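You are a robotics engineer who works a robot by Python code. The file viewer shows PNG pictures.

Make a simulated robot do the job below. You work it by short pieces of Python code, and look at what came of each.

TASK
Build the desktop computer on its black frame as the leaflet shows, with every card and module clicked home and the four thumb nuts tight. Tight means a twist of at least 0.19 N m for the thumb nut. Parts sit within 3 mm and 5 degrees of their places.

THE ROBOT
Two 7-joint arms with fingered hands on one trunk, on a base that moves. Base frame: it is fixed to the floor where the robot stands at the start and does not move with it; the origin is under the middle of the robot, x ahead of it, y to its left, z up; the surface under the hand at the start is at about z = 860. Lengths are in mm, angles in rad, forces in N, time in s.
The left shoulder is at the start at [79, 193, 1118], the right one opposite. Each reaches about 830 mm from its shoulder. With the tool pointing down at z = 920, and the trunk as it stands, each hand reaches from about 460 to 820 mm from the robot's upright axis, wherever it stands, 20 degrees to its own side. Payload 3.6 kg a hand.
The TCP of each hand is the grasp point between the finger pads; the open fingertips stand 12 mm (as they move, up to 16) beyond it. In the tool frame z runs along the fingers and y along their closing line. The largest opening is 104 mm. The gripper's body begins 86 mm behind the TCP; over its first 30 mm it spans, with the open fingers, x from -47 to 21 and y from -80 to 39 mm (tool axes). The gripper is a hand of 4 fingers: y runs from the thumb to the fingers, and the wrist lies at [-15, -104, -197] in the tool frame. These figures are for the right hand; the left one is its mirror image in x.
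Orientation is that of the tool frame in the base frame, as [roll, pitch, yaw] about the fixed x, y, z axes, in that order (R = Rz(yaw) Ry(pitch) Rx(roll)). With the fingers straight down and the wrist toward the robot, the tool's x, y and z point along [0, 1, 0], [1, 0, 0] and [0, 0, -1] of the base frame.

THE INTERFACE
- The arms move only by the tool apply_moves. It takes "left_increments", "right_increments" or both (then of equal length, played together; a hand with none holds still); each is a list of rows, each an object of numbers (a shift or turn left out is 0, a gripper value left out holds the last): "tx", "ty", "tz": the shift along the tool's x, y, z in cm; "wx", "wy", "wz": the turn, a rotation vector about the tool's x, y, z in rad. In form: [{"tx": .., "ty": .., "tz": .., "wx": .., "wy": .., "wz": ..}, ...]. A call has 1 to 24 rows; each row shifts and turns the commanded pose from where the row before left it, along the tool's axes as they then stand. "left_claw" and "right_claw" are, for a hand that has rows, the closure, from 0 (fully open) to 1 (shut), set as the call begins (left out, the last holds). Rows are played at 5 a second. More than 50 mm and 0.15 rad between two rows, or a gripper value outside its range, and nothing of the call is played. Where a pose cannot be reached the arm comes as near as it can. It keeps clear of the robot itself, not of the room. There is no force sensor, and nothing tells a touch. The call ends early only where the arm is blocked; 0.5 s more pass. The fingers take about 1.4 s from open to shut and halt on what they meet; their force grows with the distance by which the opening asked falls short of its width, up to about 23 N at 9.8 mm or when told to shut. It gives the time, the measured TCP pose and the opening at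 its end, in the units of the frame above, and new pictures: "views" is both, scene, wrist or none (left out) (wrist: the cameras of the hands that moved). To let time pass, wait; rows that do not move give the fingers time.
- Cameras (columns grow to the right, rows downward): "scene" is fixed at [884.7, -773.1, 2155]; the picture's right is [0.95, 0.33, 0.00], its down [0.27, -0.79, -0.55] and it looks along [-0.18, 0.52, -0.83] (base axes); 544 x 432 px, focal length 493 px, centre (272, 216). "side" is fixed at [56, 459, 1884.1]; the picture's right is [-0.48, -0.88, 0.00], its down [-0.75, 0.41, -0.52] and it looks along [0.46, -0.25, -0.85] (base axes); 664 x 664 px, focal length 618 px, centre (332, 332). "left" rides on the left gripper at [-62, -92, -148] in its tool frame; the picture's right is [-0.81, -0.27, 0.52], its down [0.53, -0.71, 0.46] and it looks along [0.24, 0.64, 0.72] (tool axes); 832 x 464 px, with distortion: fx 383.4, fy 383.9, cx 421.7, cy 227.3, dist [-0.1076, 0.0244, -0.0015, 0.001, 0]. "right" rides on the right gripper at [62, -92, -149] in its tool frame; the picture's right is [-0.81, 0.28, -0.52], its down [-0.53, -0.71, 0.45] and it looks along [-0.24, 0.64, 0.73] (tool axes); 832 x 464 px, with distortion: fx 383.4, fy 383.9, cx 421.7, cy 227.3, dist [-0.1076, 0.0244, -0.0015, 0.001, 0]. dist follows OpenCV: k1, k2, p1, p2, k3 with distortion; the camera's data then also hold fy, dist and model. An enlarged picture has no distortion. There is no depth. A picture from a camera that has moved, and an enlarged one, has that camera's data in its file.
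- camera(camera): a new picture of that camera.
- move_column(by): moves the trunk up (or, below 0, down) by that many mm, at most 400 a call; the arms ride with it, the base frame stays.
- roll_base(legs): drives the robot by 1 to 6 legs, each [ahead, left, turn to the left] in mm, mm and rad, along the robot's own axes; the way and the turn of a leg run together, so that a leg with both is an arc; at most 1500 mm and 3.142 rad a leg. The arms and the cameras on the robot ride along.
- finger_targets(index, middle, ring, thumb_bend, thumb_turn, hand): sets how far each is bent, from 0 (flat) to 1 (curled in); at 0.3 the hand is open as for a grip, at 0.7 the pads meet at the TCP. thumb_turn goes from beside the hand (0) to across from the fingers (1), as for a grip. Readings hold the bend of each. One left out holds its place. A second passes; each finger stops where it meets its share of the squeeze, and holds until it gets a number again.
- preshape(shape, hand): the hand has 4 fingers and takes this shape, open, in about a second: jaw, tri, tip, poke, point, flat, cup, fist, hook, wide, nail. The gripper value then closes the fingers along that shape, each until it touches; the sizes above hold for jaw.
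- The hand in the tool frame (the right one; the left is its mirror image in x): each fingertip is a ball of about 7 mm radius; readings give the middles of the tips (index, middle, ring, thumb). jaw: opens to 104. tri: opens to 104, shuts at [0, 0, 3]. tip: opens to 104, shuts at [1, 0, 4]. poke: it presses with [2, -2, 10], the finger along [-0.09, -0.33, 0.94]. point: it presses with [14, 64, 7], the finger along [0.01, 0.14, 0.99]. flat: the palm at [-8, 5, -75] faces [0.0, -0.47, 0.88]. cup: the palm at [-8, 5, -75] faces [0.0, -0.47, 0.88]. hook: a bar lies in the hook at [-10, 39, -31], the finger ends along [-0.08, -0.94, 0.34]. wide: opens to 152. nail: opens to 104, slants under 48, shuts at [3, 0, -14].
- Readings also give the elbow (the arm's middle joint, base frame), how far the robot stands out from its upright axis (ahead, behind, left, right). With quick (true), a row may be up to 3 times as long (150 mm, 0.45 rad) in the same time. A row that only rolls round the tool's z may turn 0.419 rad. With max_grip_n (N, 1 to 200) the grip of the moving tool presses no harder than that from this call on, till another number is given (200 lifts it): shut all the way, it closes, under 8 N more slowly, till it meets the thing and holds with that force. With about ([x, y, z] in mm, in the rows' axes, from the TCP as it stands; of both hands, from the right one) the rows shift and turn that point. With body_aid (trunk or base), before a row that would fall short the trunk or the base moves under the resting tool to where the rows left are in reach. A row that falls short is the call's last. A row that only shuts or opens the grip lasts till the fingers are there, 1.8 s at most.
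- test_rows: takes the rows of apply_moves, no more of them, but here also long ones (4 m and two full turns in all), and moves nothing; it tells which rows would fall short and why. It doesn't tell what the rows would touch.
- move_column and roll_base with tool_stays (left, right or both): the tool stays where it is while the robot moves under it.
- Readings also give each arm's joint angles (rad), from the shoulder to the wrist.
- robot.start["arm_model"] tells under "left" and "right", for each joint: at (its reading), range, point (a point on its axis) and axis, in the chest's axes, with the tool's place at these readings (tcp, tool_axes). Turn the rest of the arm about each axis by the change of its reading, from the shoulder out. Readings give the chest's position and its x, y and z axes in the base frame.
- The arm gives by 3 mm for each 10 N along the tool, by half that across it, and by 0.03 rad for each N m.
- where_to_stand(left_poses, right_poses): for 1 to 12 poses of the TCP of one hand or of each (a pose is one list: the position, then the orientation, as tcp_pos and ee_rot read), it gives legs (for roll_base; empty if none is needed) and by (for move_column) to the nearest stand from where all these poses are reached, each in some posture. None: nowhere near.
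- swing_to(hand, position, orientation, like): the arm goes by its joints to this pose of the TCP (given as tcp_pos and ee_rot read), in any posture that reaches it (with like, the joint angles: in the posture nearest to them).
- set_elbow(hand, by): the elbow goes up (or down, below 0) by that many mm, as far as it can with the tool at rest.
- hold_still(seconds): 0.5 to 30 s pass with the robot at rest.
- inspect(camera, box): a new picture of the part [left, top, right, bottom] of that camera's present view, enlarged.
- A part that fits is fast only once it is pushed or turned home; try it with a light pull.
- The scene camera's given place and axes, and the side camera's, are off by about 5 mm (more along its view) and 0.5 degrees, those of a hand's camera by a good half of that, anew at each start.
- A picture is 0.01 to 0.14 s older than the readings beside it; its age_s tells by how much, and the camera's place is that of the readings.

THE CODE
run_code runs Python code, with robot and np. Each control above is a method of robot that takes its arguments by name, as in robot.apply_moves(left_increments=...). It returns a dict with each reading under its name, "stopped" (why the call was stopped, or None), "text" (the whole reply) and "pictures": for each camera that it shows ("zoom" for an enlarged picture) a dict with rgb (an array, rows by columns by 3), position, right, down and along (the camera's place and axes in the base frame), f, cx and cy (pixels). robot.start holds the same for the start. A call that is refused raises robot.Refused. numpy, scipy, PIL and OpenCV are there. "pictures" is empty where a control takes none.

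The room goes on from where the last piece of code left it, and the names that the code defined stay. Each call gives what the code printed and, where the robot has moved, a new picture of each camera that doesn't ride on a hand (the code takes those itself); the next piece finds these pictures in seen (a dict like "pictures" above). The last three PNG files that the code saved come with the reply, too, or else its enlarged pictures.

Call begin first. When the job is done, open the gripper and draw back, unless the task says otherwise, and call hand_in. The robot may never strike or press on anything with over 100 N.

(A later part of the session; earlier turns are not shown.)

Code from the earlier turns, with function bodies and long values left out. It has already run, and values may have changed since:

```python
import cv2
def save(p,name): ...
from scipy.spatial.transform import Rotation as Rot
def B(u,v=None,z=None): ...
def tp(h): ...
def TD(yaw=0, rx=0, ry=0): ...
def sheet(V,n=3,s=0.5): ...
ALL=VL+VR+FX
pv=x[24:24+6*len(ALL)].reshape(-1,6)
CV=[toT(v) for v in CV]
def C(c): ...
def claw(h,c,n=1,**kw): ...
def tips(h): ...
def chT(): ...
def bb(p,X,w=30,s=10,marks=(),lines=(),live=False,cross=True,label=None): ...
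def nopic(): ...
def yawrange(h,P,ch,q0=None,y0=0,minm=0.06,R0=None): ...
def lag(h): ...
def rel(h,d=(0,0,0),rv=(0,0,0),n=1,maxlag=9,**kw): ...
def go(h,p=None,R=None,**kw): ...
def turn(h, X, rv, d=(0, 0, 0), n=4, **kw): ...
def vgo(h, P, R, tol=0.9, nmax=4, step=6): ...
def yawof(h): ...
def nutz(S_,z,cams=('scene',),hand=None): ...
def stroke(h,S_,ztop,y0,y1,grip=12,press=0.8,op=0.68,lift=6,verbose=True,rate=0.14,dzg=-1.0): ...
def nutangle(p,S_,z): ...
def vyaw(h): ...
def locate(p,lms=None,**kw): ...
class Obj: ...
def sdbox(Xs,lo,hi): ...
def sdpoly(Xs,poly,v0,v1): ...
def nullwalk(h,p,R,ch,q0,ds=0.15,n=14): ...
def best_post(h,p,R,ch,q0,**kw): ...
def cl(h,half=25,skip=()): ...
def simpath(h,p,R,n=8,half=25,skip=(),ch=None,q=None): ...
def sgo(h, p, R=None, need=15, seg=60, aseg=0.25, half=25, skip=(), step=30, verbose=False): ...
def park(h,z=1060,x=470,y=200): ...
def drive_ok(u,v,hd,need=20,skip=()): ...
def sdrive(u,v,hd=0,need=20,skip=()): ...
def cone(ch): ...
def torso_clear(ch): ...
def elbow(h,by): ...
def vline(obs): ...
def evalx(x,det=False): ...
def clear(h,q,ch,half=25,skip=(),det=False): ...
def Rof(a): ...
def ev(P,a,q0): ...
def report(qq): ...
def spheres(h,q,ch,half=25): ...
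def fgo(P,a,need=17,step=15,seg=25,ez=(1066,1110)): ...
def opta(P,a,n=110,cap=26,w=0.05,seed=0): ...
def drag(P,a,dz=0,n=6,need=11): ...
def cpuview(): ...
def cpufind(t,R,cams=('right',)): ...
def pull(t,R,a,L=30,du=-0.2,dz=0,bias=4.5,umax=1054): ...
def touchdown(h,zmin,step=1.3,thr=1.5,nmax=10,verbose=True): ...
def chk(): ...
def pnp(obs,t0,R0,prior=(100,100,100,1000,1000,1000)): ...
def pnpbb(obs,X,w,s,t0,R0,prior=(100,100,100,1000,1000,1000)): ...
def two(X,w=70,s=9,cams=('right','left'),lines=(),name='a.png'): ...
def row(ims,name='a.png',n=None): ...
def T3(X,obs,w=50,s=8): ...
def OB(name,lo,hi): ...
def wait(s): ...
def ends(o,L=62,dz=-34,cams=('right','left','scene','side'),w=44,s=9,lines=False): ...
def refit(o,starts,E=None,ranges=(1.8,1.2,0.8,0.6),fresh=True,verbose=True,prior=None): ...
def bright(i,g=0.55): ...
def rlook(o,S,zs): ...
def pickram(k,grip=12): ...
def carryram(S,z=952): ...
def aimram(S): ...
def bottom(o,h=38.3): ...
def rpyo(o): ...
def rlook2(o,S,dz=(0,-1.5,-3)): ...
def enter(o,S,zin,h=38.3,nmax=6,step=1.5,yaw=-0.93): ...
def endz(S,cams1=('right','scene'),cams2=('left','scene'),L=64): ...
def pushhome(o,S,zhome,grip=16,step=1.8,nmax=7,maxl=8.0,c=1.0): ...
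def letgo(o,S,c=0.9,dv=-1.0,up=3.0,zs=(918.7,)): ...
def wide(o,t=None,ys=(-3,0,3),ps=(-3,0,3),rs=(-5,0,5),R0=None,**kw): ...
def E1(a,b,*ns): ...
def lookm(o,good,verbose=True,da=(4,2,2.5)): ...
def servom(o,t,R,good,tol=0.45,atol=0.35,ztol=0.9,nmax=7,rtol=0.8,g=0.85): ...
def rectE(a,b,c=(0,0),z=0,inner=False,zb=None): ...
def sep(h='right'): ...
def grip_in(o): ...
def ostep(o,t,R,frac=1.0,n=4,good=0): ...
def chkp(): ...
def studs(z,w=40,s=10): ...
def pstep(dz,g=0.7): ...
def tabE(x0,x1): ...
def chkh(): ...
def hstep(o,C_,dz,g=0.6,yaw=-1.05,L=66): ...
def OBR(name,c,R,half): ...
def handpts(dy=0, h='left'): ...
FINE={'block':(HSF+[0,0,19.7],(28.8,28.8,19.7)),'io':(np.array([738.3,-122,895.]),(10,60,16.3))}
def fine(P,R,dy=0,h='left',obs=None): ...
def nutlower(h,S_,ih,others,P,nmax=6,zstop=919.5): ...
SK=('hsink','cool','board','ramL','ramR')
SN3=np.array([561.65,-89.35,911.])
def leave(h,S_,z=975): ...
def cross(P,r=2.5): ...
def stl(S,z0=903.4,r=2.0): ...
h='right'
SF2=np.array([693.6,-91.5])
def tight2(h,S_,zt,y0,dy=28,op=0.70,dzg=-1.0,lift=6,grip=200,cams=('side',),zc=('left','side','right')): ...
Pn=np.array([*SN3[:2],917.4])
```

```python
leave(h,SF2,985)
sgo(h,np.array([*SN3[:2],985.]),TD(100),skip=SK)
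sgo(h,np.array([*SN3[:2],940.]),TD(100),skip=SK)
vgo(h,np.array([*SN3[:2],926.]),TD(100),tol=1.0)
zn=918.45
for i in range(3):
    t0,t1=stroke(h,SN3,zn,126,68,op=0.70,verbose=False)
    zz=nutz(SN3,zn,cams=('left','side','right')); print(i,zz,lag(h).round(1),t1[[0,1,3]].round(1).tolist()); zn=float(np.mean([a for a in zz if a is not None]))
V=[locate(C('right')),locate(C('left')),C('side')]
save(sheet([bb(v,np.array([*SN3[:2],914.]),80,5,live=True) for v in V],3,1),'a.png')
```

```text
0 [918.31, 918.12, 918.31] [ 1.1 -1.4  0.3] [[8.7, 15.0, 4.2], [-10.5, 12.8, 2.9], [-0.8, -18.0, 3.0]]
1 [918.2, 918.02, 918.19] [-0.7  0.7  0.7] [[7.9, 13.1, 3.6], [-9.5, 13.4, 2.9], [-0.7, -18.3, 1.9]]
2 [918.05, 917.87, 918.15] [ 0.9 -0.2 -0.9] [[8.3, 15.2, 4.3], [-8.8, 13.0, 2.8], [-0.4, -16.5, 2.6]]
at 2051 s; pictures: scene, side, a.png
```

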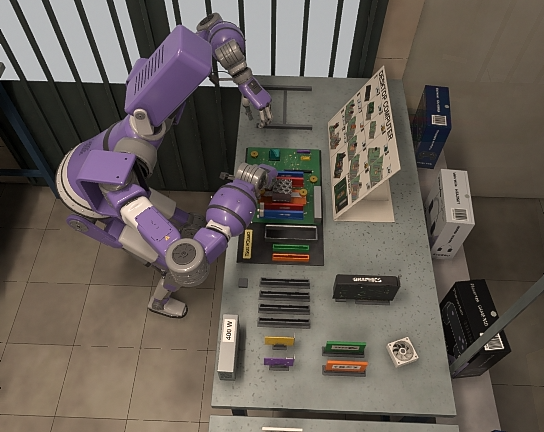

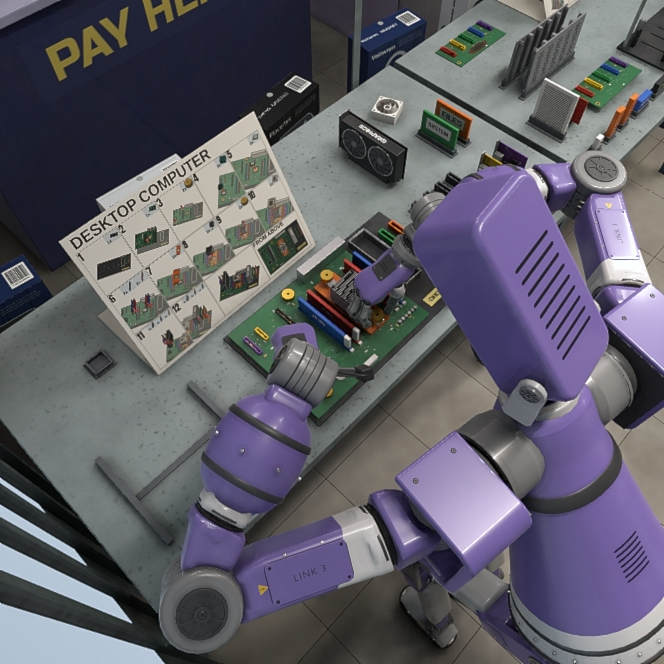

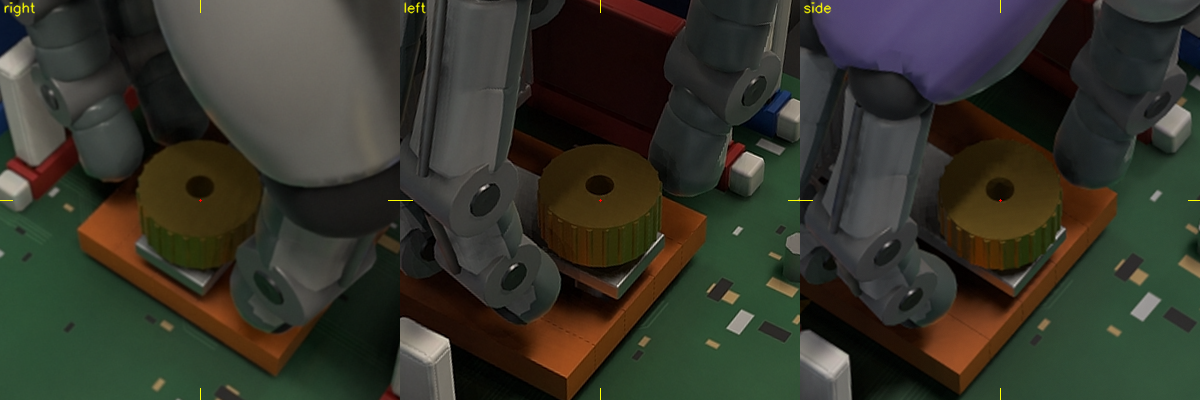

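```python
for i in range(4):
    tight2(h,SN3,917.9,122,dy=48,grip=12)
nopic()
```

```text
turned -47.94 springback 0.12 deg = -0.07 Nm ribs [(24, 5.4, 58.7, 0.1)] z [917.93, 917.72, 918.1] [[9.7, 12.4, 3.9], [-8.9, 14.6, 3.3], [-1.2, -18.0, 3.5]]
turned -47.95 springback 0.08 deg = -0.05 Nm ribs [(24, -5.1, 55.8, 0.1)] z [917.85, 917.62, 918.01] [[9.0, 13.3, 3.2], [-8.5, 13.8, 4.1], [-1.8, -18.6, 3.8]]
turned -47.88 springback 0.13 deg = -0.08 Nm ribs [(24, 7.4, 60.9, 0.08)] z [917.73, 917.5, 917.94] [[9.2, 11.5, 4.9], [-8.4, 14.1, 2.9], [-0.2, -18.8, 3.2]]
turned -47.65 springback 0.10 deg = -0.06 Nm ribs [(24, -2.4, 77.2, 0.04)] z [917.63, 917.35, 917.83] [[8.5, 13.1, 4.2], [-8.8, 15.0, 3.4], [-1.0, -18.1, 3.0]]
at 2093 s; pictures: scene, side
```

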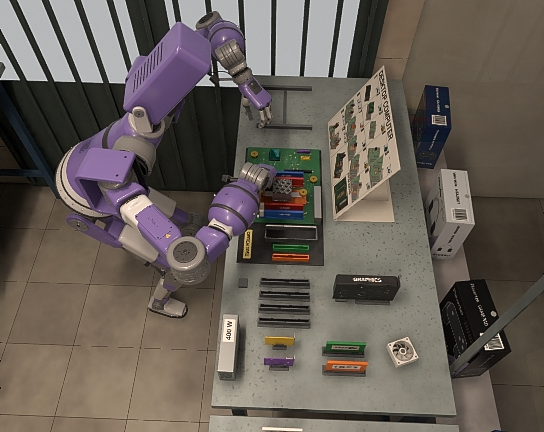

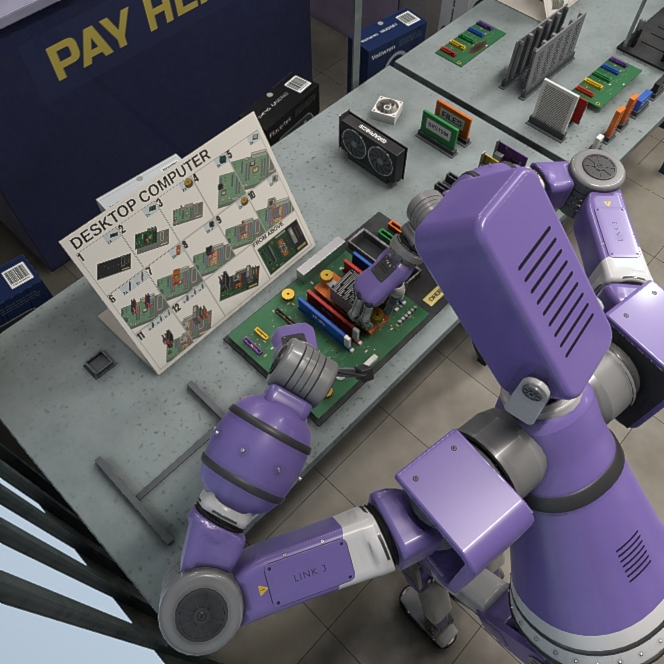

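```python
for i in range(3):
    tight2(h,SN3,917.5,122,dy=48,grip=12)
    print('   far',nutz(SF2,917.7,cams=('left','side','scene')))
V=[locate(C('right')),locate(C('left')),C('side')]
save(sheet([bb(v,np.array([*SN3[:2],905.]),50,8,live=True) for v in V],3,1),'a.png')
```

```text
turned -47.84 springback 0.03 deg = -0.01 Nm ribs [(24, 3.7, 60.8, 0.07)] z [917.59, 917.31, 917.76] [[8.9, 11.9, 2.7], [-8.4, 13.7, 2.9], [-0.2, -20.3, 2.7]]
   far [917.7, 917.51, 917.8]
turned -47.86 springback -0.11 deg = 0.06 Nm ribs [(24, -4.1, 77.9, 0.07)] z [917.61, 917.38, 917.71] [[9.2, 13.2, 4.2], [-9.0, 15.3, 4.4], [-2.0, -17.3, 3.0]]
   far [917.81, 917.65, 917.92]
turned -47.23 springback -0.30 deg = 0.17 Nm ribs [(24, -4.2, 50.7, 0.02)] z [917.53, 917.22, 917.72] [[8.4, 12.4, 1.8], [-8.7, 14.1, 2.8], [-1.7, -18.0, 3.4]]
   far [917.7, 917.51, 917.8]
at 2122 s; pictures: scene, side, a.png
```

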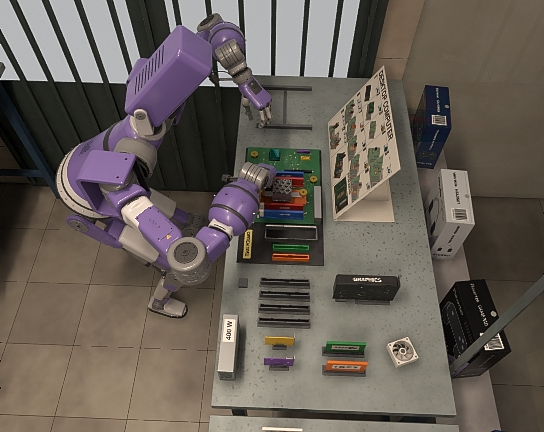

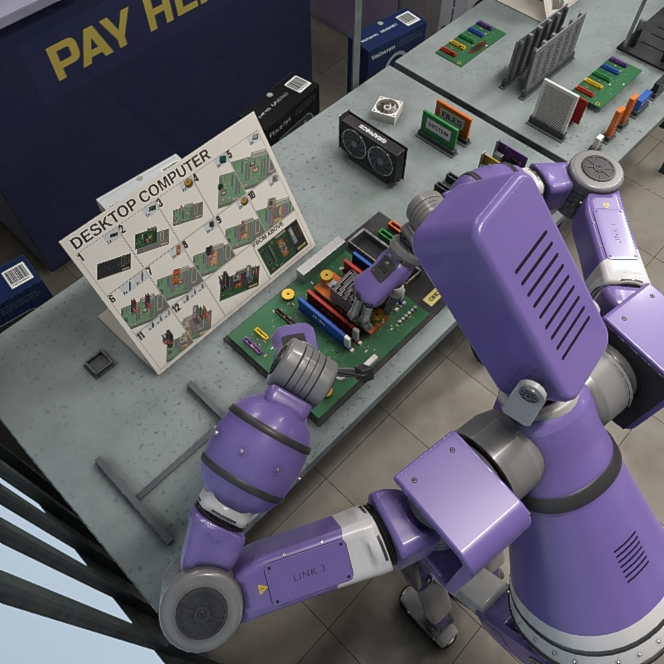

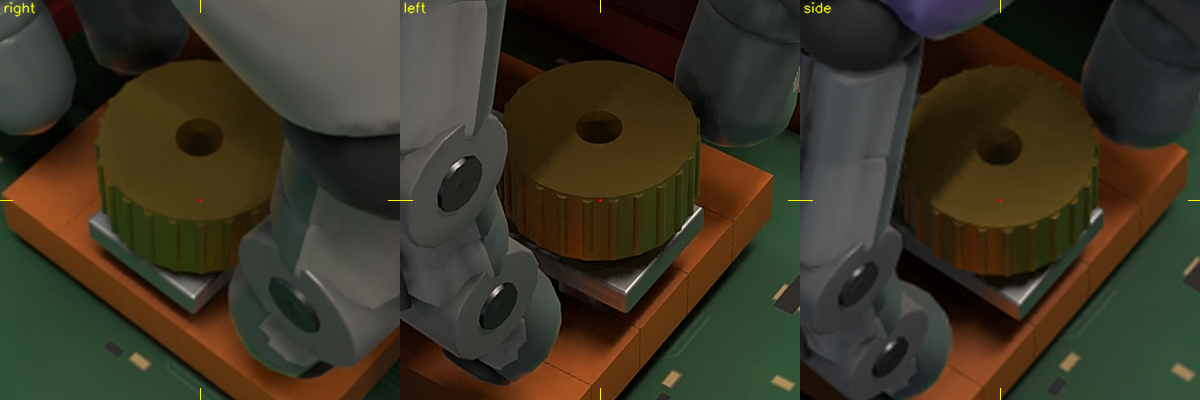

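```python
for i in range(3):
    tight2(h,SN3,917.5,112,dy=28,grip=200,dzg=-1.5)
nopic()
```

```text
turned -27.14 springback -0.41 deg = 0.24 Nm ribs [(25, -5.0, -69.6, 0.16)] z [916.18, 917.34, 917.74] [[8.6, 12.2, 4.4], [-8.5, 13.7, 4.4], [-3.4, -17.4, 2.3]]
turned -27.12 springback -0.70 deg = 0.41 Nm ribs [(24, 5.8, -62.7, 0.1)] z [916.75, 917.26, 917.82] [[11.0, 11.2, 2.6], [-10.1, 15.4, 3.3], [-3.6, -16.6, 2.1]]
turned -27.73 springback -0.31 deg = 0.18 Nm ribs [(24, 5.5, -64.8, 0.15)] z [916.18, 917.4, 917.79] [[8.6, 10.6, 3.3], [-8.2, 14.1, 3.8], [-4.8, -17.0, 2.3]]
at 2149 s; pictures: scene, side
```

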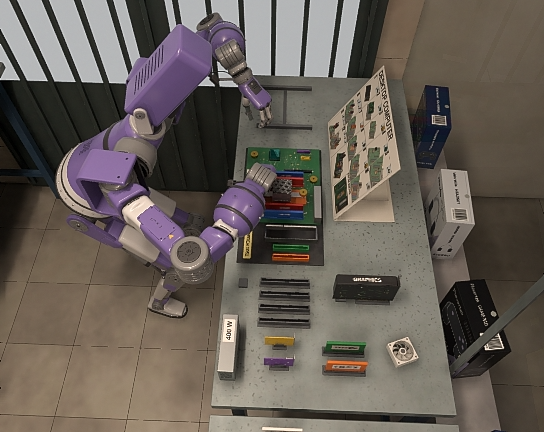

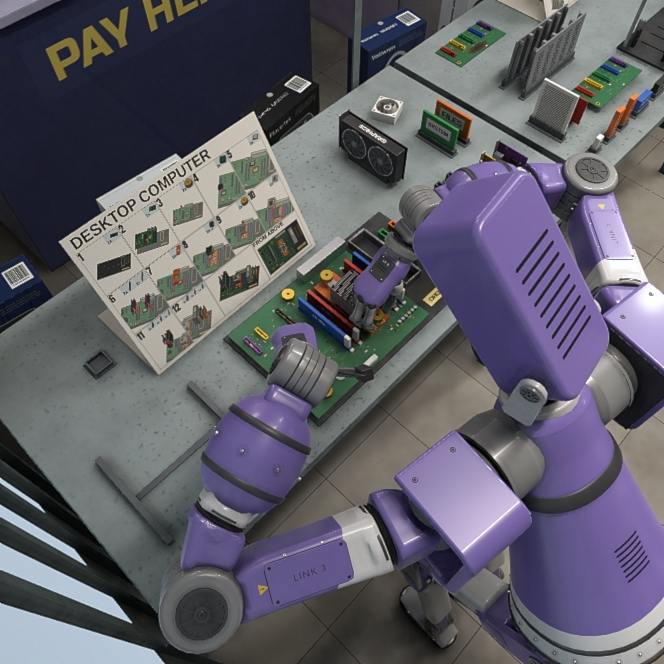

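```python
leave(h,SN3,985)
sgo(h,np.array([*SF2,985.]),TD(90),skip=SK)
sgo(h,np.array([*SF2,940.]),TD(90),skip=SK)
print(nutangle(C('side'),SF2,917.6)[:4],nutangle(C('side'),SN3,917.5)[:4])
vgo(h,np.array([*SF2,926.]),TD(90),tol=1.0)
for i in range(3):
    tight2(h,SF2,917.6,100,dy=45,grip=12)
nopic()
```

```text
(24, -4.0, -49.7, 0.11) (24, 5.9, -78.2, 0.02)
turned -44.76 springback -0.18 deg = 0.11 Nm ribs [(24, 6.1, 50.8, 0.12)] z [917.75, 917.58, 917.48] [[9.0, 12.8, 3.6], [-8.8, 15.3, 4.5], [-0.6, -17.3, 3.4]]
turned -44.55 springback -0.33 deg = 0.19 Nm ribs [(24, -6.4, 57.5, 0.1)] z [917.71, 917.57, 917.45] [[9.0, 13.6, 3.8], [-8.2, 14.7, 4.6], [-1.8, -17.0, 2.4]]
turned -44.54 springback -0.48 deg = 0.28 Nm ribs [(24, 2.8, 66.1, 0.08)] z [917.69, 917.55, 917.52] [[8.9, 10.0, 2.8], [-8.2, 17.3, 4.5], [3.4, -14.7, 3.1]]
at 2183 s; pictures: scene, side
```

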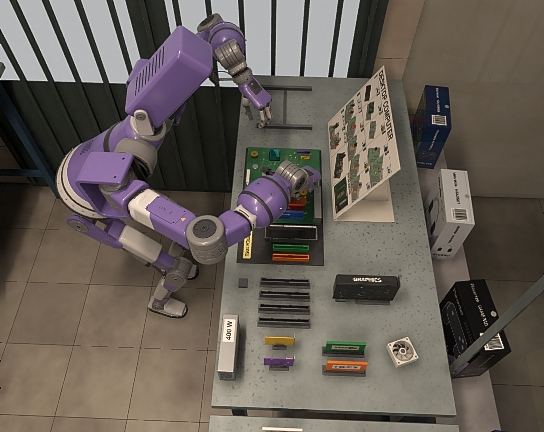

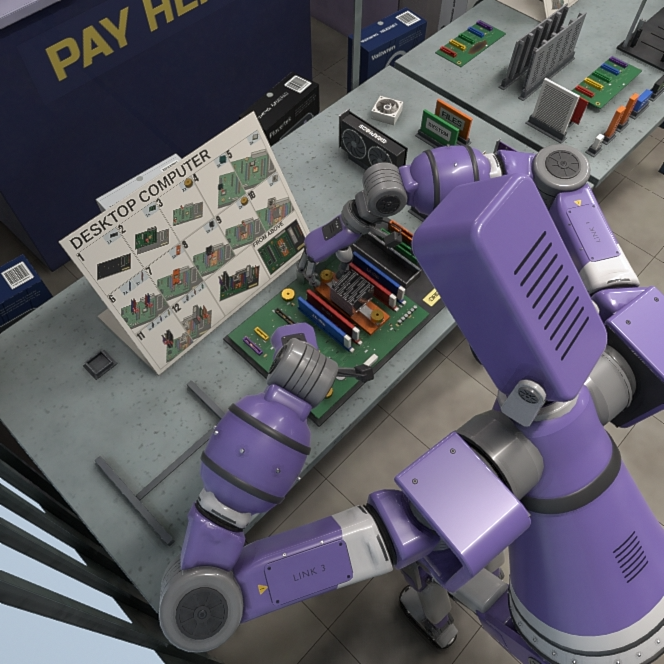

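```python
for i in range(4):
    tight2(h,SF2,917.6,90,dy=28,grip=200,dzg=-1.5)
nopic()
```

```text
turned -27.74 springback -0.33 deg = 0.19 Nm ribs [(24, 7.2, 54.8, 0.07)] z [917.68, 917.53, 917.47] [[10.1, 14.4, 4.6], [-10.4, 13.4, 4.1], [-3.1, -15.9, 3.3]]
turned -27.38 springback -0.28 deg = 0.16 Nm ribs [(24, 3.6, -65.3, 0.06)] z [917.67, 917.54, 917.45] [[8.8, 12.0, 2.8], [-11.4, 13.8, 3.0], [-4.6, -16.6, 2.1]]
turned -27.62 springback -0.30 deg = 0.17 Nm ribs [(24, 3.5, 52.1, 0.07)] z [917.67, 917.54, 917.49] [[9.7, 11.1, 4.6], [-8.2, 15.4, 3.0], [-6.3, -16.5, 1.4]]
turned -27.31 springback -0.63 deg = 0.37 Nm ribs [(24, 0.9, 65.9, 0.07)] z [917.67, 917.54, 917.47] [[8.2, 12.6, 2.6], [-9.5, 13.9, 3.6], [-5.0, -17.3, 1.8]]
at 2217 s; pictures: scene, side
```

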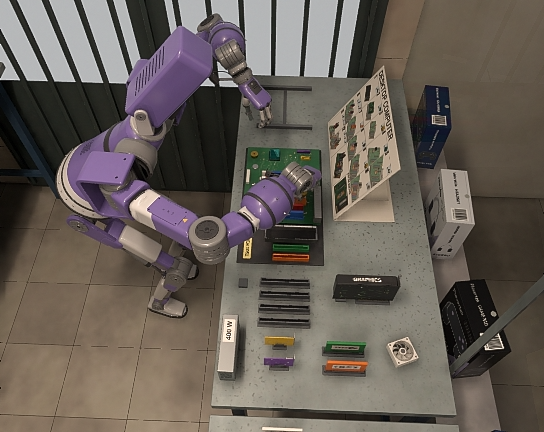

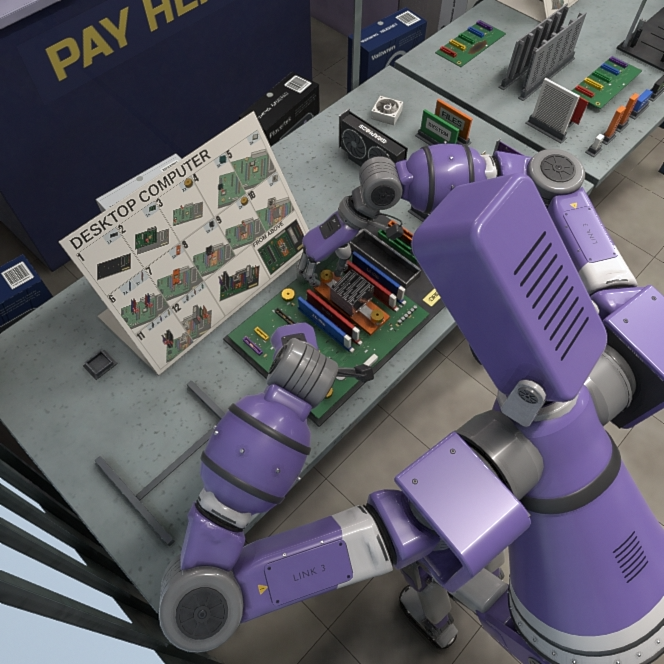

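```python
for i in range(4):
    tight2(h,SF2,917.6,98,dy=38,grip=200,dzg=-2.0)
nopic()
```

```text
turned -37.77 springback -0.13 deg = 0.08 Nm ribs [(24, -2.1, 46.7, 0.2)] z [917.67, 917.53, 917.36] [[11.8, 14.8, 4.0], [-13.9, 8.9, 2.5], [-0.7, -14.3, 2.2]]
turned -37.27 springback -0.58 deg = 0.34 Nm ribs [(24, 6.7, 64.3, 0.03)] z [917.68, 917.55, 917.4] [[9.6, 9.6, 3.2], [-9.6, 15.2, 4.5], [-1.0, -17.6, 2.4]]
turned -37.33 springback -0.40 deg = 0.23 Nm ribs [(24, -4.2, 76.4, 0.03)] z [917.68, 917.54, 917.39] [[10.4, 10.6, 4.3], [-10.0, 14.0, 3.2], [-4.3, -16.8, 2.9]]
turned -37.37 springback -0.67 deg = 0.39 Nm ribs [(24, 3.7, 54.0, 0.12)] z [917.68, 917.53, 917.36] [[10.1, 11.4, 3.1], [-10.6, 14.9, 3.1], [-0.5, -17.4, 2.3]]
at 2254 s; pictures: scene, side
```

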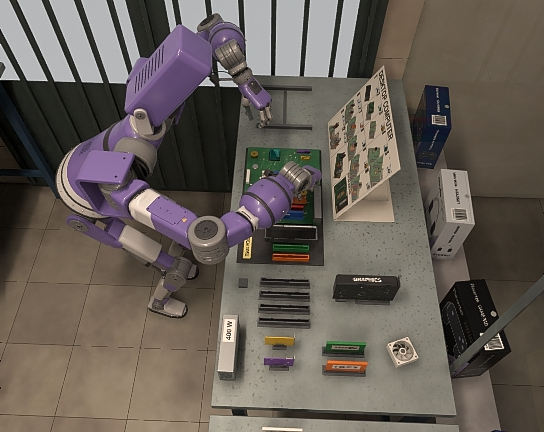

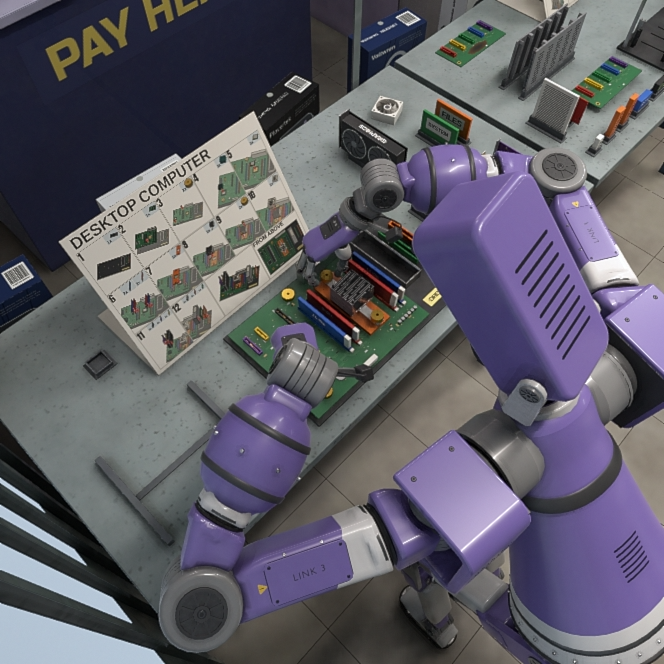

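```python
def tight3(h,S_,zt,y0,dy=36,st_=4,op=0.70,dzg=-2.0,lift=6,grip=200,cams=('side',)):
    P=np.array([*S_[:2],zt+dzg]); p,R=tp(h)
    go(h,P+[0,0,lift],R,check=False); go(h,P+[0,0,lift],TD(y0)); vgo(h,P,TD(y0),tol=1.0,nmax=3)
    ims=[]
    def rb():
        r=nutangle(C(cams[0]),S_,zt); ims.append(cv2.resize(r[4],(180,180),interpolation=cv2.INTER_AREA)); return r[:2]
    print('open',rb()); claw(h,1,max_grip_n=grip); a0=vyaw(h); print('shut',rb())
    for i in range(int(dy/st_)):
        turn(h,P,(0,0,np.radians(-st_)),n=2); a1=vyaw(h); print(round(a1-a0,2),rb(),tips(h)[[0,1,3]].round(1).tolist())
    claw(h,op); a2=vyaw(h); print('springback %.2f Nm'%(-np.radians(a2-a1)/0.03),rb())
    return ims
ims=tight3(h,SF2,917.6,98)
save(sheet(ims,6,2),'a.png')
```

```text
open (32, 2.4)
shut (24, 2.5)
-3.76 (24, 2.5) [[7.4, 13.4, 2.4], [-8.6, 15.1, 2.9], [-0.8, -16.4, 1.3]]
-7.68 (24, 1.7) [[7.7, 13.3, 2.8], [-8.6, 15.1, 2.9], [-2.7, -16.7, 1.2]]
-12.04 (24, 1.6) [[7.7, 13.3, 2.8], [-8.6, 15.1, 2.9], [-2.8, -16.5, 2.4]]
-15.6 (24, 1.4) [[8.7, 13.0, 2.6], [-8.6, 15.1, 2.9], [-2.8, -16.5, 2.4]]
-19.49 (23, 1.3) [[8.6, 12.0, 3.0], [-8.6, 15.1, 2.9], [-4.3, -17.1, 2.3]]
-23.61 (24, -2.6) [[8.6, 12.0, 3.0], [-8.6, 15.1, 2.9], [-3.1, -17.0, 2.4]]
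-27.66 (24, 7.5) [[9.1, 11.8, 2.5], [-8.6, 15.1, 2.9], [-0.7, -17.5, 3.4]]
-31.51 (23, -6.4) [[7.5, 7.2, 2.5], [-9.8, 9.7, 3.3], [13.3, 4.0, -2.9]]
-35.61 (23, 3.6) [[8.9, 6.7, 3.7], [-13.0, 8.7, 3.8], [12.0, 4.0, -1.7]]
springback 0.29 Nm (24, -6.4)
at 2268 s; pictures: scene, side
```

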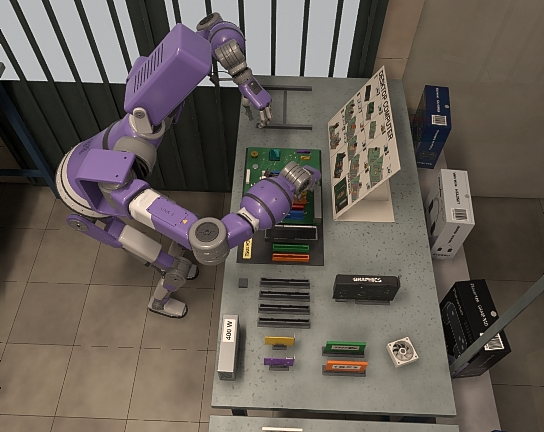

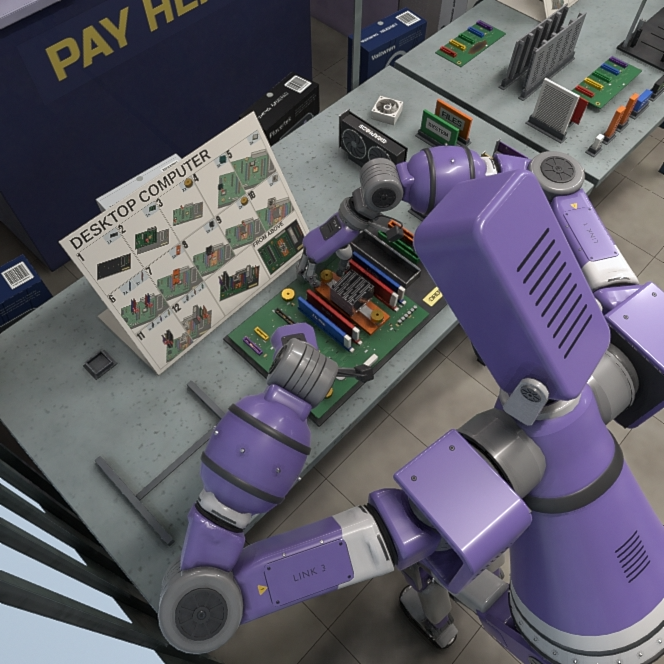

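```python
A=np.vstack([np.hstack(ims[:6]),np.hstack(ims[6:12])]); save(A,'b.png'); print(A.shape,tips(h))
V=[locate(C('right')),locate(C('left')),C('side')]
save(sheet([bb(v,np.array([*SF2,910.]),80,5,live=True) for v in V],3,1),'c.png')
```

```text
(360, 1080, 3) [[  8.6  22.2   4.3]
 [ -8.7  23.3   4.9]
 [-25.3  -6.2 -55.1]
 [ -1.6 -25.1   2.5]]
at 2268 s; pictures: b.png, c.png
```

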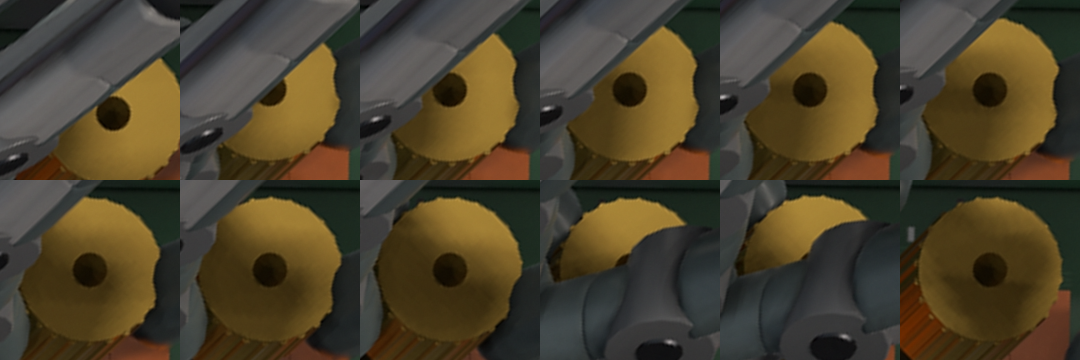

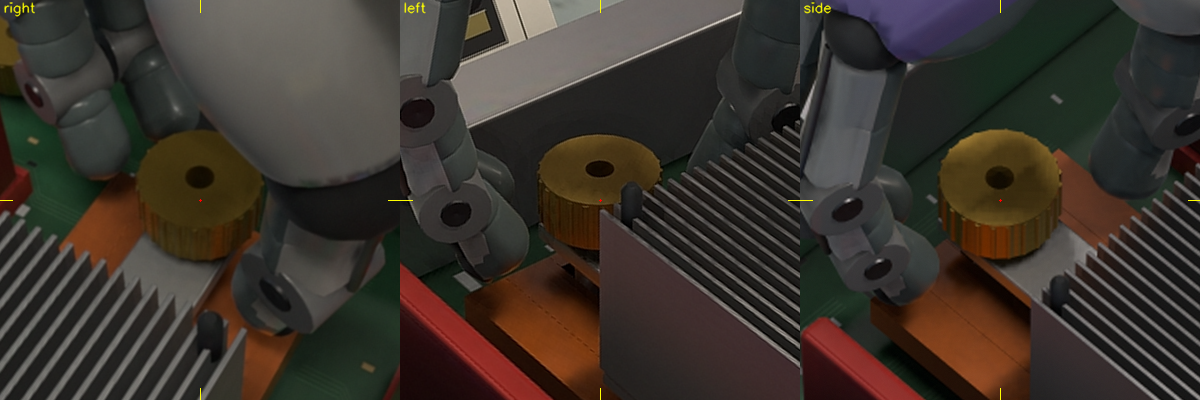

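```python
def vpose(h):
    return locate(C(h))['tcp']
def sback(h,op=0.70):
    p1,R1=vpose(h); claw(h,op); p2,R2=vpose(h)
    return np.r_[R1.T@(p2-p1),np.degrees(Rot.from_matrix(R1.T@R2).as_rotvec())]
leave(h,SF2,985)
sgo(h,np.array([*SN3[:2],985.]),TD(100),skip=SK)
sgo(h,np.array([*SN3[:2],940.]),TD(100),skip=SK)
Pn=np.array([*SN3[:2],916.0])
vgo(h,Pn+[0,0,10],TD(100),tol=1.0)
CAL=[]
for d in ((2,0),(-2,0),(0,2),(0,-2),(3,0),(-3,0)):
    vgo(h,Pn,TD(100),tol=1.0,nmax=3); claw(h,1,max_grip_n=200)
    rel(h,TD(100)@np.array([*d,0.]),n=2); s=sback(h); CAL.append(s); print(d,s.round(2))
nopic()
```

```text
Traceback (most recent call last):
  File "code258", line 13, in <module>
    vgo(h,Pn,TD(100),tol=1.0,nmax=3); claw(h,1,max_grip_n=200)
    ~~~^^^^^^^^^^^^^^^^^^^^^^^^^^^^^
  File "code57", line 6, in vgo
    q=locate(C(h)); p,Rr=q['tcp']; d=P-p
             ~^^^
  File "code17", line 10, in C
    p=toT(corr(cam(c),CAL[c])); p['cam']=c
                      ~~~^^^
TypeError: list indices must be integers or slices, not str
at 2276 s; pictures: scene, side
```

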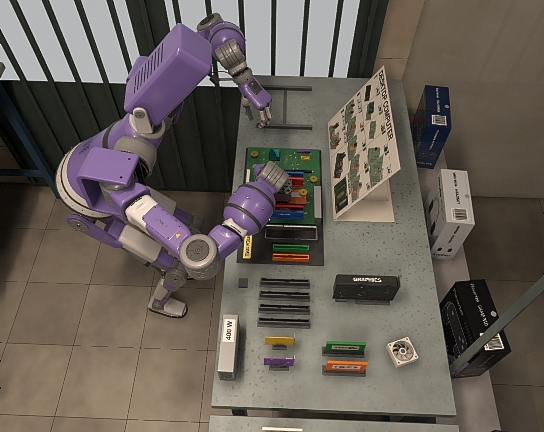

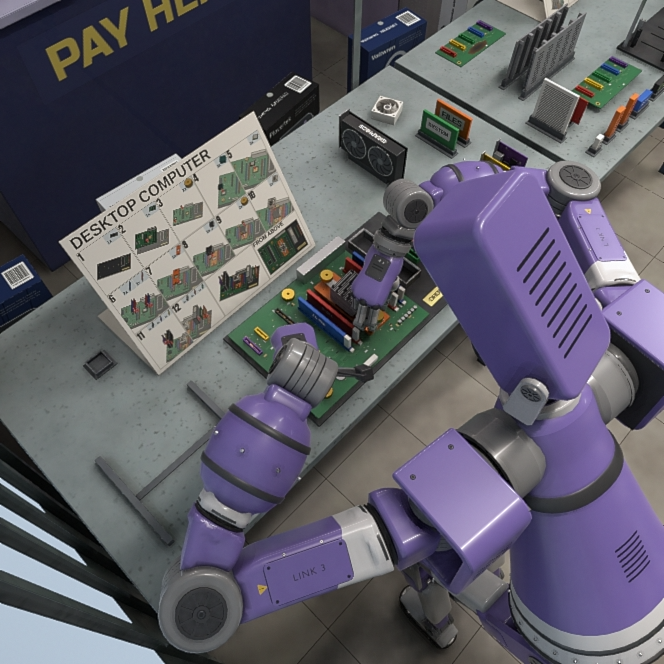

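```python
import linecache, re
src={k:''.join(v[2]) for k,v in linecache.cache.items() if k.startswith('code') and len(v)>2}
print(len(src))
for k,s in src.items():
    for l in s.splitlines():
        if re.search(r'\bCAL\b',l): print(k,l[:220])
nopic()
```

```text
260
code17 CAL={c:x[6*i:6*i+6].copy() for i,c in enumerate(CN)}
code17 CV=[corr(v,CAL[v['cam']],pv[j]) for j,v in enumerate(ALL)]
code17     p=toT(corr(cam(c),CAL[c])); p['cam']=c
code17     p=toT(corr(zoom(c,box),CAL[c])); p['cam']=c
code21         q=corr(v,CAL[h]); p,R=v['tcp']; Ms.append(R.T@np.stack([q['right'],q['down'],q['along']],1)); ps.append(R.T@(q['position']-p))
code258 CAL=[]
code258     rel(h,TD(100)@np.array([*d,0.]),n=2); s=sback(h); CAL.append(s); print(d,s.round(2))
at 2276 s; pictures: none, as the robot has not moved
```

```python
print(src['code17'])
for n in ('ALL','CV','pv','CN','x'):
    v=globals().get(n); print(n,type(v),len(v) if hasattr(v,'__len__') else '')
nopic()
```

```text
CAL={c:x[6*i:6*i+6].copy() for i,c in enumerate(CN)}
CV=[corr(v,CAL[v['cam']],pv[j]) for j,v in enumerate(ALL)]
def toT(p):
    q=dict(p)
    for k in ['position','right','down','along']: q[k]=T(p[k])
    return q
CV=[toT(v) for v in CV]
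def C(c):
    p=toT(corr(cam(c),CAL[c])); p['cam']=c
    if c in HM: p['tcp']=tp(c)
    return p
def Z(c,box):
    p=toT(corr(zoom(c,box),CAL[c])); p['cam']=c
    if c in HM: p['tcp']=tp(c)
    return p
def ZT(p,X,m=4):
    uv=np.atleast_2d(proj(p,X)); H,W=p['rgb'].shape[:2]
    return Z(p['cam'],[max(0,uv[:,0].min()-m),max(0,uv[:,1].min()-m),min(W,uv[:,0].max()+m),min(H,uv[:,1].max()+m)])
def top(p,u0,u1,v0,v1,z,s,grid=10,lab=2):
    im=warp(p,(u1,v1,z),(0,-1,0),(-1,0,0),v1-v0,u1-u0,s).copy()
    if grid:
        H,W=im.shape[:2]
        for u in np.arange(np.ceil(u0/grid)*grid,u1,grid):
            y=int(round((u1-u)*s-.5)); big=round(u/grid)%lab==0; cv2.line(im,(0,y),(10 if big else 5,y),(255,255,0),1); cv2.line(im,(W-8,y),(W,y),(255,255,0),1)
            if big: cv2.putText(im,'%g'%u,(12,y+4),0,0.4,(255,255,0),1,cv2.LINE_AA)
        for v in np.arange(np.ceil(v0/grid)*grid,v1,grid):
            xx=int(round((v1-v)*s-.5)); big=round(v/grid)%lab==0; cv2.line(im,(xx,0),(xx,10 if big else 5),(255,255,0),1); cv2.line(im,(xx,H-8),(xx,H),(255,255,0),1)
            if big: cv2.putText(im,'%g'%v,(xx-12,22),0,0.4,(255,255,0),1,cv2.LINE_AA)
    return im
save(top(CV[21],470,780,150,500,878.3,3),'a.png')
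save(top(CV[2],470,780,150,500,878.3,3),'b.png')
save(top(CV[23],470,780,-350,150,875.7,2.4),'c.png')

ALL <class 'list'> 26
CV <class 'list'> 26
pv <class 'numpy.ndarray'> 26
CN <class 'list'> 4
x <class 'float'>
at 2276 s; pictures: none, as the robot has not moved
```

```python
rec={}
for j,v in enumerate(ALL):
    M=np.stack([v['right'],v['down'],v['along']],1); U,_,Vt=np.linalg.svd(M); M=U@Vt
    w=CV[j]; M2=np.stack([B(w['right']),B(w['down']),B(w['along'])],1)
    c=np.r_[M.T@(B(w['position'])-v['position']),Rot.from_matrix(M.T@M2).as_rotvec()*1e3]-pv[j]
    rec.setdefault(v['cam'],[]).append(c)
for k,a in rec.items(): print(k,len(a),np.mean(a,0).round(3),np.std(a,0).round(5))
CAL={k:np.mean(a,0) for k,a in rec.items()}
CAL_BACKUP={k:v.copy() for k,v in CAL.items()}
print(nutz(SF2,917.6,cams=('left','side','scene')), vpose(h)[0], tp(h)[0])
nopic()
```

```text
left 10 [ 0.132 -1.393 -0.186 -2.766  1.47  -0.157] [0. 0. 0. 0. 0. 0.]
right 11 [-0.319  1.316 -2.649  1.894  4.096  1.702] [0. 0. 0. 0. 0. 0.]
side 3 [-1.907 -1.079 -1.129 -5.268 -2.029  0.104] [0. 0. 0. 0. 0. 0.]
scene 2 [ 3.762 -2.407 -0.015 -0.384  3.848 -7.467] [0. 0. 0. 0. 0. 0.]
[917.7, 917.57, 917.83] [564.309 -88.718 915.6  ] [562.852 -89.302 915.   ]
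at 2276 s; pictures: none, as the robot has not moved
```

```python
SBK=[]
for d in ((2,0),(-2,0),(0,2),(0,-2),(3,0),(-3,0)):
    vgo(h,Pn,TD(100),tol=1.0,nmax=3); claw(h,1,max_grip_n=200)
    rel(h,TD(100)@np.array([*d,0.]),n=2); s_=sback(h); SBK.append(s_); print(d,s_.round(2))
nopic()
```

```text
(2, 0) [ 2.29 -0.26  0.12  0.01  0.36 -0.12]
(-2, 0) [-1.77 -0.08 -0.5   0.04 -0.18  0.02]
(0, 2) [ 0.63  1.66 -0.59 -0.15 -0.   -0.16]
(0, -2) [ 0.97 -0.66 -0.09  0.08  0.07 -0.01]
(3, 0) [ 2.53  0.42 -0.49 -0.18  0.32  0.18]
(-3, 0) [-2.82  0.26 -0.09 -0.15 -0.16  0.07]
at 2304 s; pictures: scene, side
```

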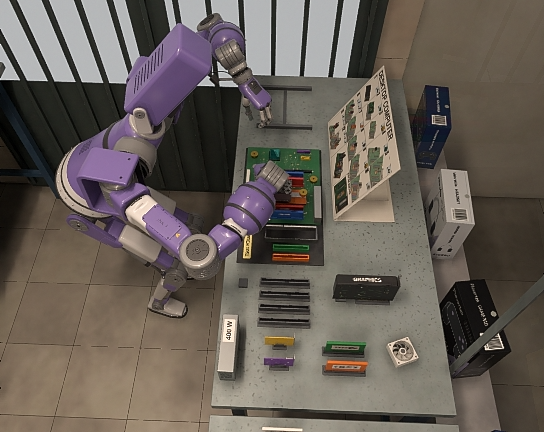

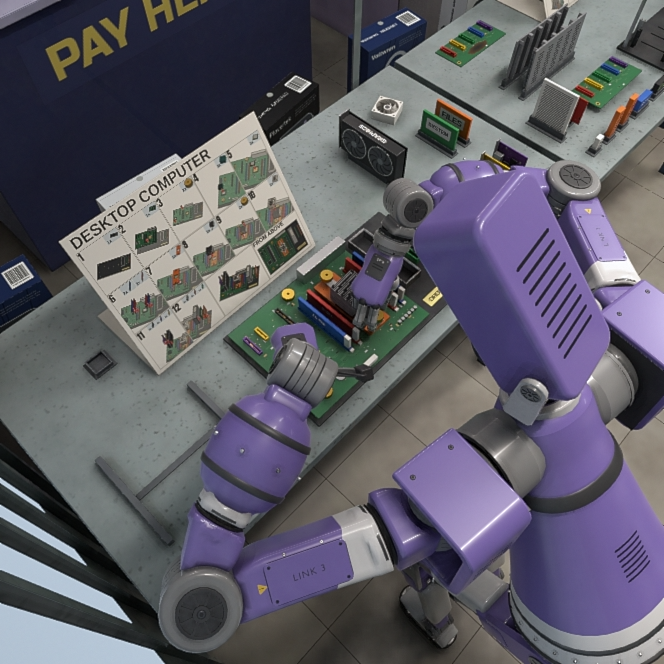

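```python
for k in range(2):
    ims=tight3(h,SN3,917.5,104,dy=32,cams=('side',),dzg=-1.8)
A=np.vstack([np.hstack(ims[:5]),np.hstack(ims[6:11])]); save(A,'b.png')
```

```text
open (17, 5.9)
shut (17, 1.0)
-3.85 (21, -1.8) [[8.4, 13.3, 3.9], [-8.2, 14.0, 4.6], [0.7, -18.3, 2.7]]
-7.73 (16, 2.9) [[10.6, 13.4, 4.3], [-8.8, 14.2, 4.5], [-0.6, -16.2, 3.0]]
-11.48 (18, -0.6) [[10.4, 11.7, 2.8], [-8.8, 14.2, 4.5], [-2.1, -16.7, 2.7]]
-15.72 (23, 4.7) [[10.4, 11.7, 2.8], [-8.8, 14.2, 4.5], [-2.1, -16.7, 2.7]]
-19.49 (24, 4.5) [[10.3, 11.3, 3.2], [-8.8, 14.2, 4.5], [-2.1, -16.7, 2.7]]
-23.31 (23, -1.2) [[10.4, 11.4, 2.8], [-8.8, 14.2, 4.5], [-1.0, -16.5, 3.1]]
-27.52 (24, -7.3) [[10.3, 11.8, 3.8], [-9.6, 14.2, 2.9], [0.0, -16.4, 2.9]]
-31.19 (24, 4.9) [[9.6, 12.8, 3.6], [-8.7, 14.3, 2.3], [0.8, -16.3, 2.6]]
springback 0.37 Nm (24, 5.3)
open (17, 3.9)
shut (28, 0.4)
-3.7 (22, 4.7) [[8.6, 11.8, 3.3], [-9.2, 15.4, 3.7], [-0.1, -17.9, 4.0]]
-7.48 (22, 0.4) [[8.9, 10.6, 4.1], [-10.3, 14.5, 3.4], [-1.1, -17.9, 2.6]]
-11.6 (16, -5.3) [[9.9, 11.2, 2.5], [-10.3, 14.8, 3.9], [-1.4, -18.1, 3.1]]
-15.15 (24, -2.0) [[9.5, 9.8, 3.8], [-10.3, 14.8, 3.9], [-1.4, -18.1, 3.1]]
-19.55 (23, 3.8) [[9.5, 9.8, 3.8], [-10.3, 14.8, 3.9], [-3.0, -17.1, 2.6]]
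-23.32 (24, 3.8) [[9.5, 9.8, 3.8], [-9.4, 15.4, 3.7], [-2.0, -16.7, 2.5]]
-27.03 (20, -7.2) [[10.7, 10.0, 2.9], [-9.4, 15.4, 3.7], [-2.6, -16.9, 1.3]]
-31.28 (24, 3.9) [[10.7, 10.0, 2.9], [-7.1, 16.0, 4.0], [-2.4, -17.6, 2.0]]
springback 0.24 Nm (24, 5.5)
at 2328 s; pictures: scene, side, b.png
```

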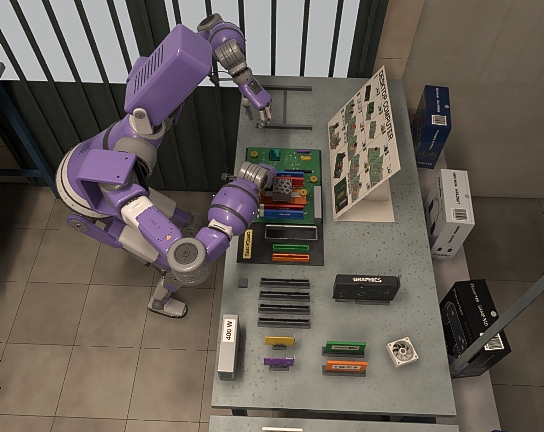

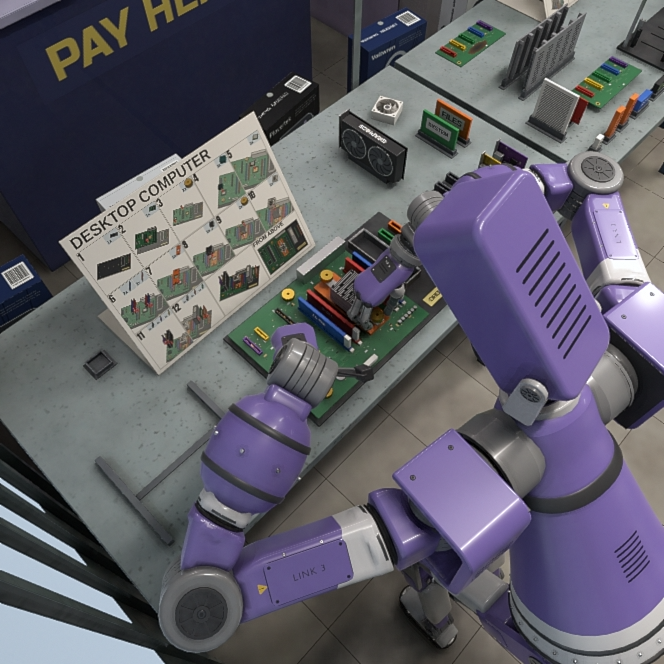

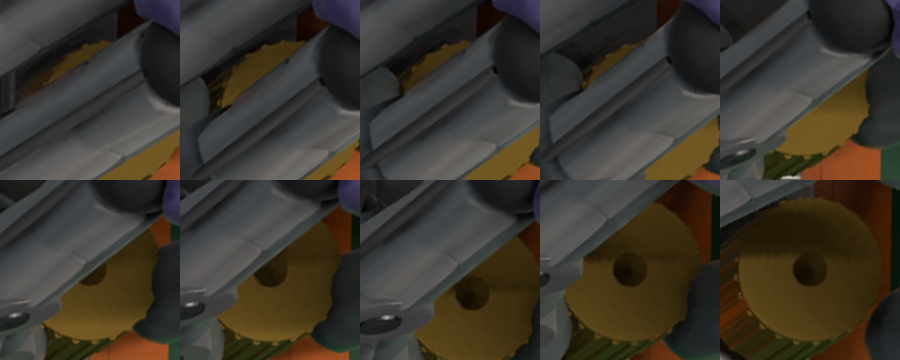

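```python
leave(h,SN3,985)
sgo(h,np.array([*SF2,985.]),TD(90),skip=SK)
sgo(h,np.array([*SF2,940.]),TD(90),skip=SK)
print(nutangle(C('side'),SF2,917.6)[:2])
vgo(h,np.array([*SF2,926.]),TD(90),tol=1.0)
for i in range(4):
    tight2(h,SF2,917.6,90,dy=30,grip=200,dzg=-1.8)
nopic()
```

```text
(24, -7.1)
turned -29.61 springback -0.25 deg = 0.15 Nm ribs [(24, -7.0, -47.0, 0.01)] z [917.68, 917.55, 917.38] [[10.0, 11.4, 3.0], [-11.4, 12.0, 2.9], [-6.8, -17.4, 1.3]]
turned -29.54 springback -0.57 deg = 0.33 Nm ribs [(24, 6.8, 50.7, 0.16)] z [917.66, 917.53, 917.37] [[10.5, 11.0, 4.5], [-10.5, 14.2, 3.1], [-5.4, -16.4, 2.1]]
turned -29.38 springback -0.49 deg = 0.28 Nm ribs [(24, 5.7, 50.4, 0.17)] z [917.66, 917.56, 917.35] [[9.9, 12.1, 3.4], [-9.9, 14.5, 3.9], [-4.9, -15.9, 2.2]]
turned -29.06 springback -0.62 deg = 0.36 Nm ribs [(24, 5.0, 57.8, 0.1)] z [917.67, 917.55, 917.32] [[10.2, 10.4, 3.1], [-8.8, 14.4, 3.9], [-5.9, -16.8, 1.5]]
at 2372 s; pictures: scene, side
```

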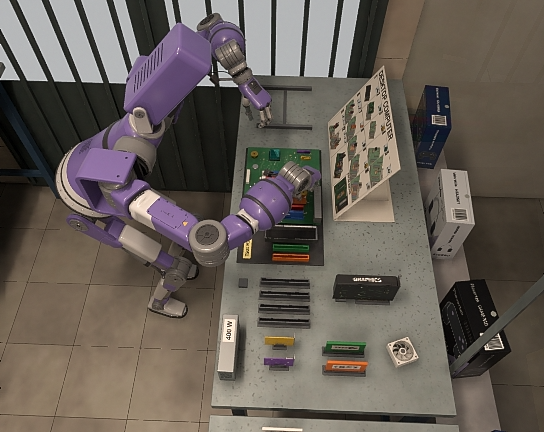

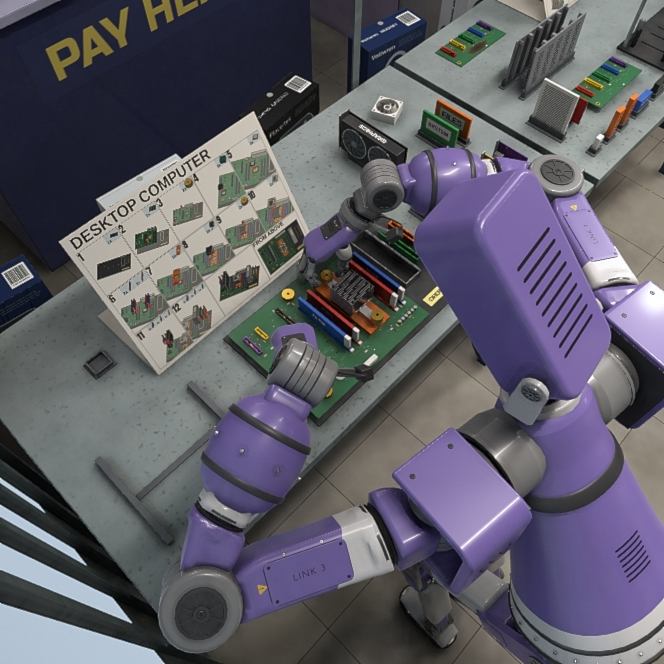

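```python
leave(h,SF2,1000)
sgo(h,np.array([640,-250,1030.]),TD(20),skip=SK)
nopic()
```

```text
at 2377 s; pictures: scene, side
```

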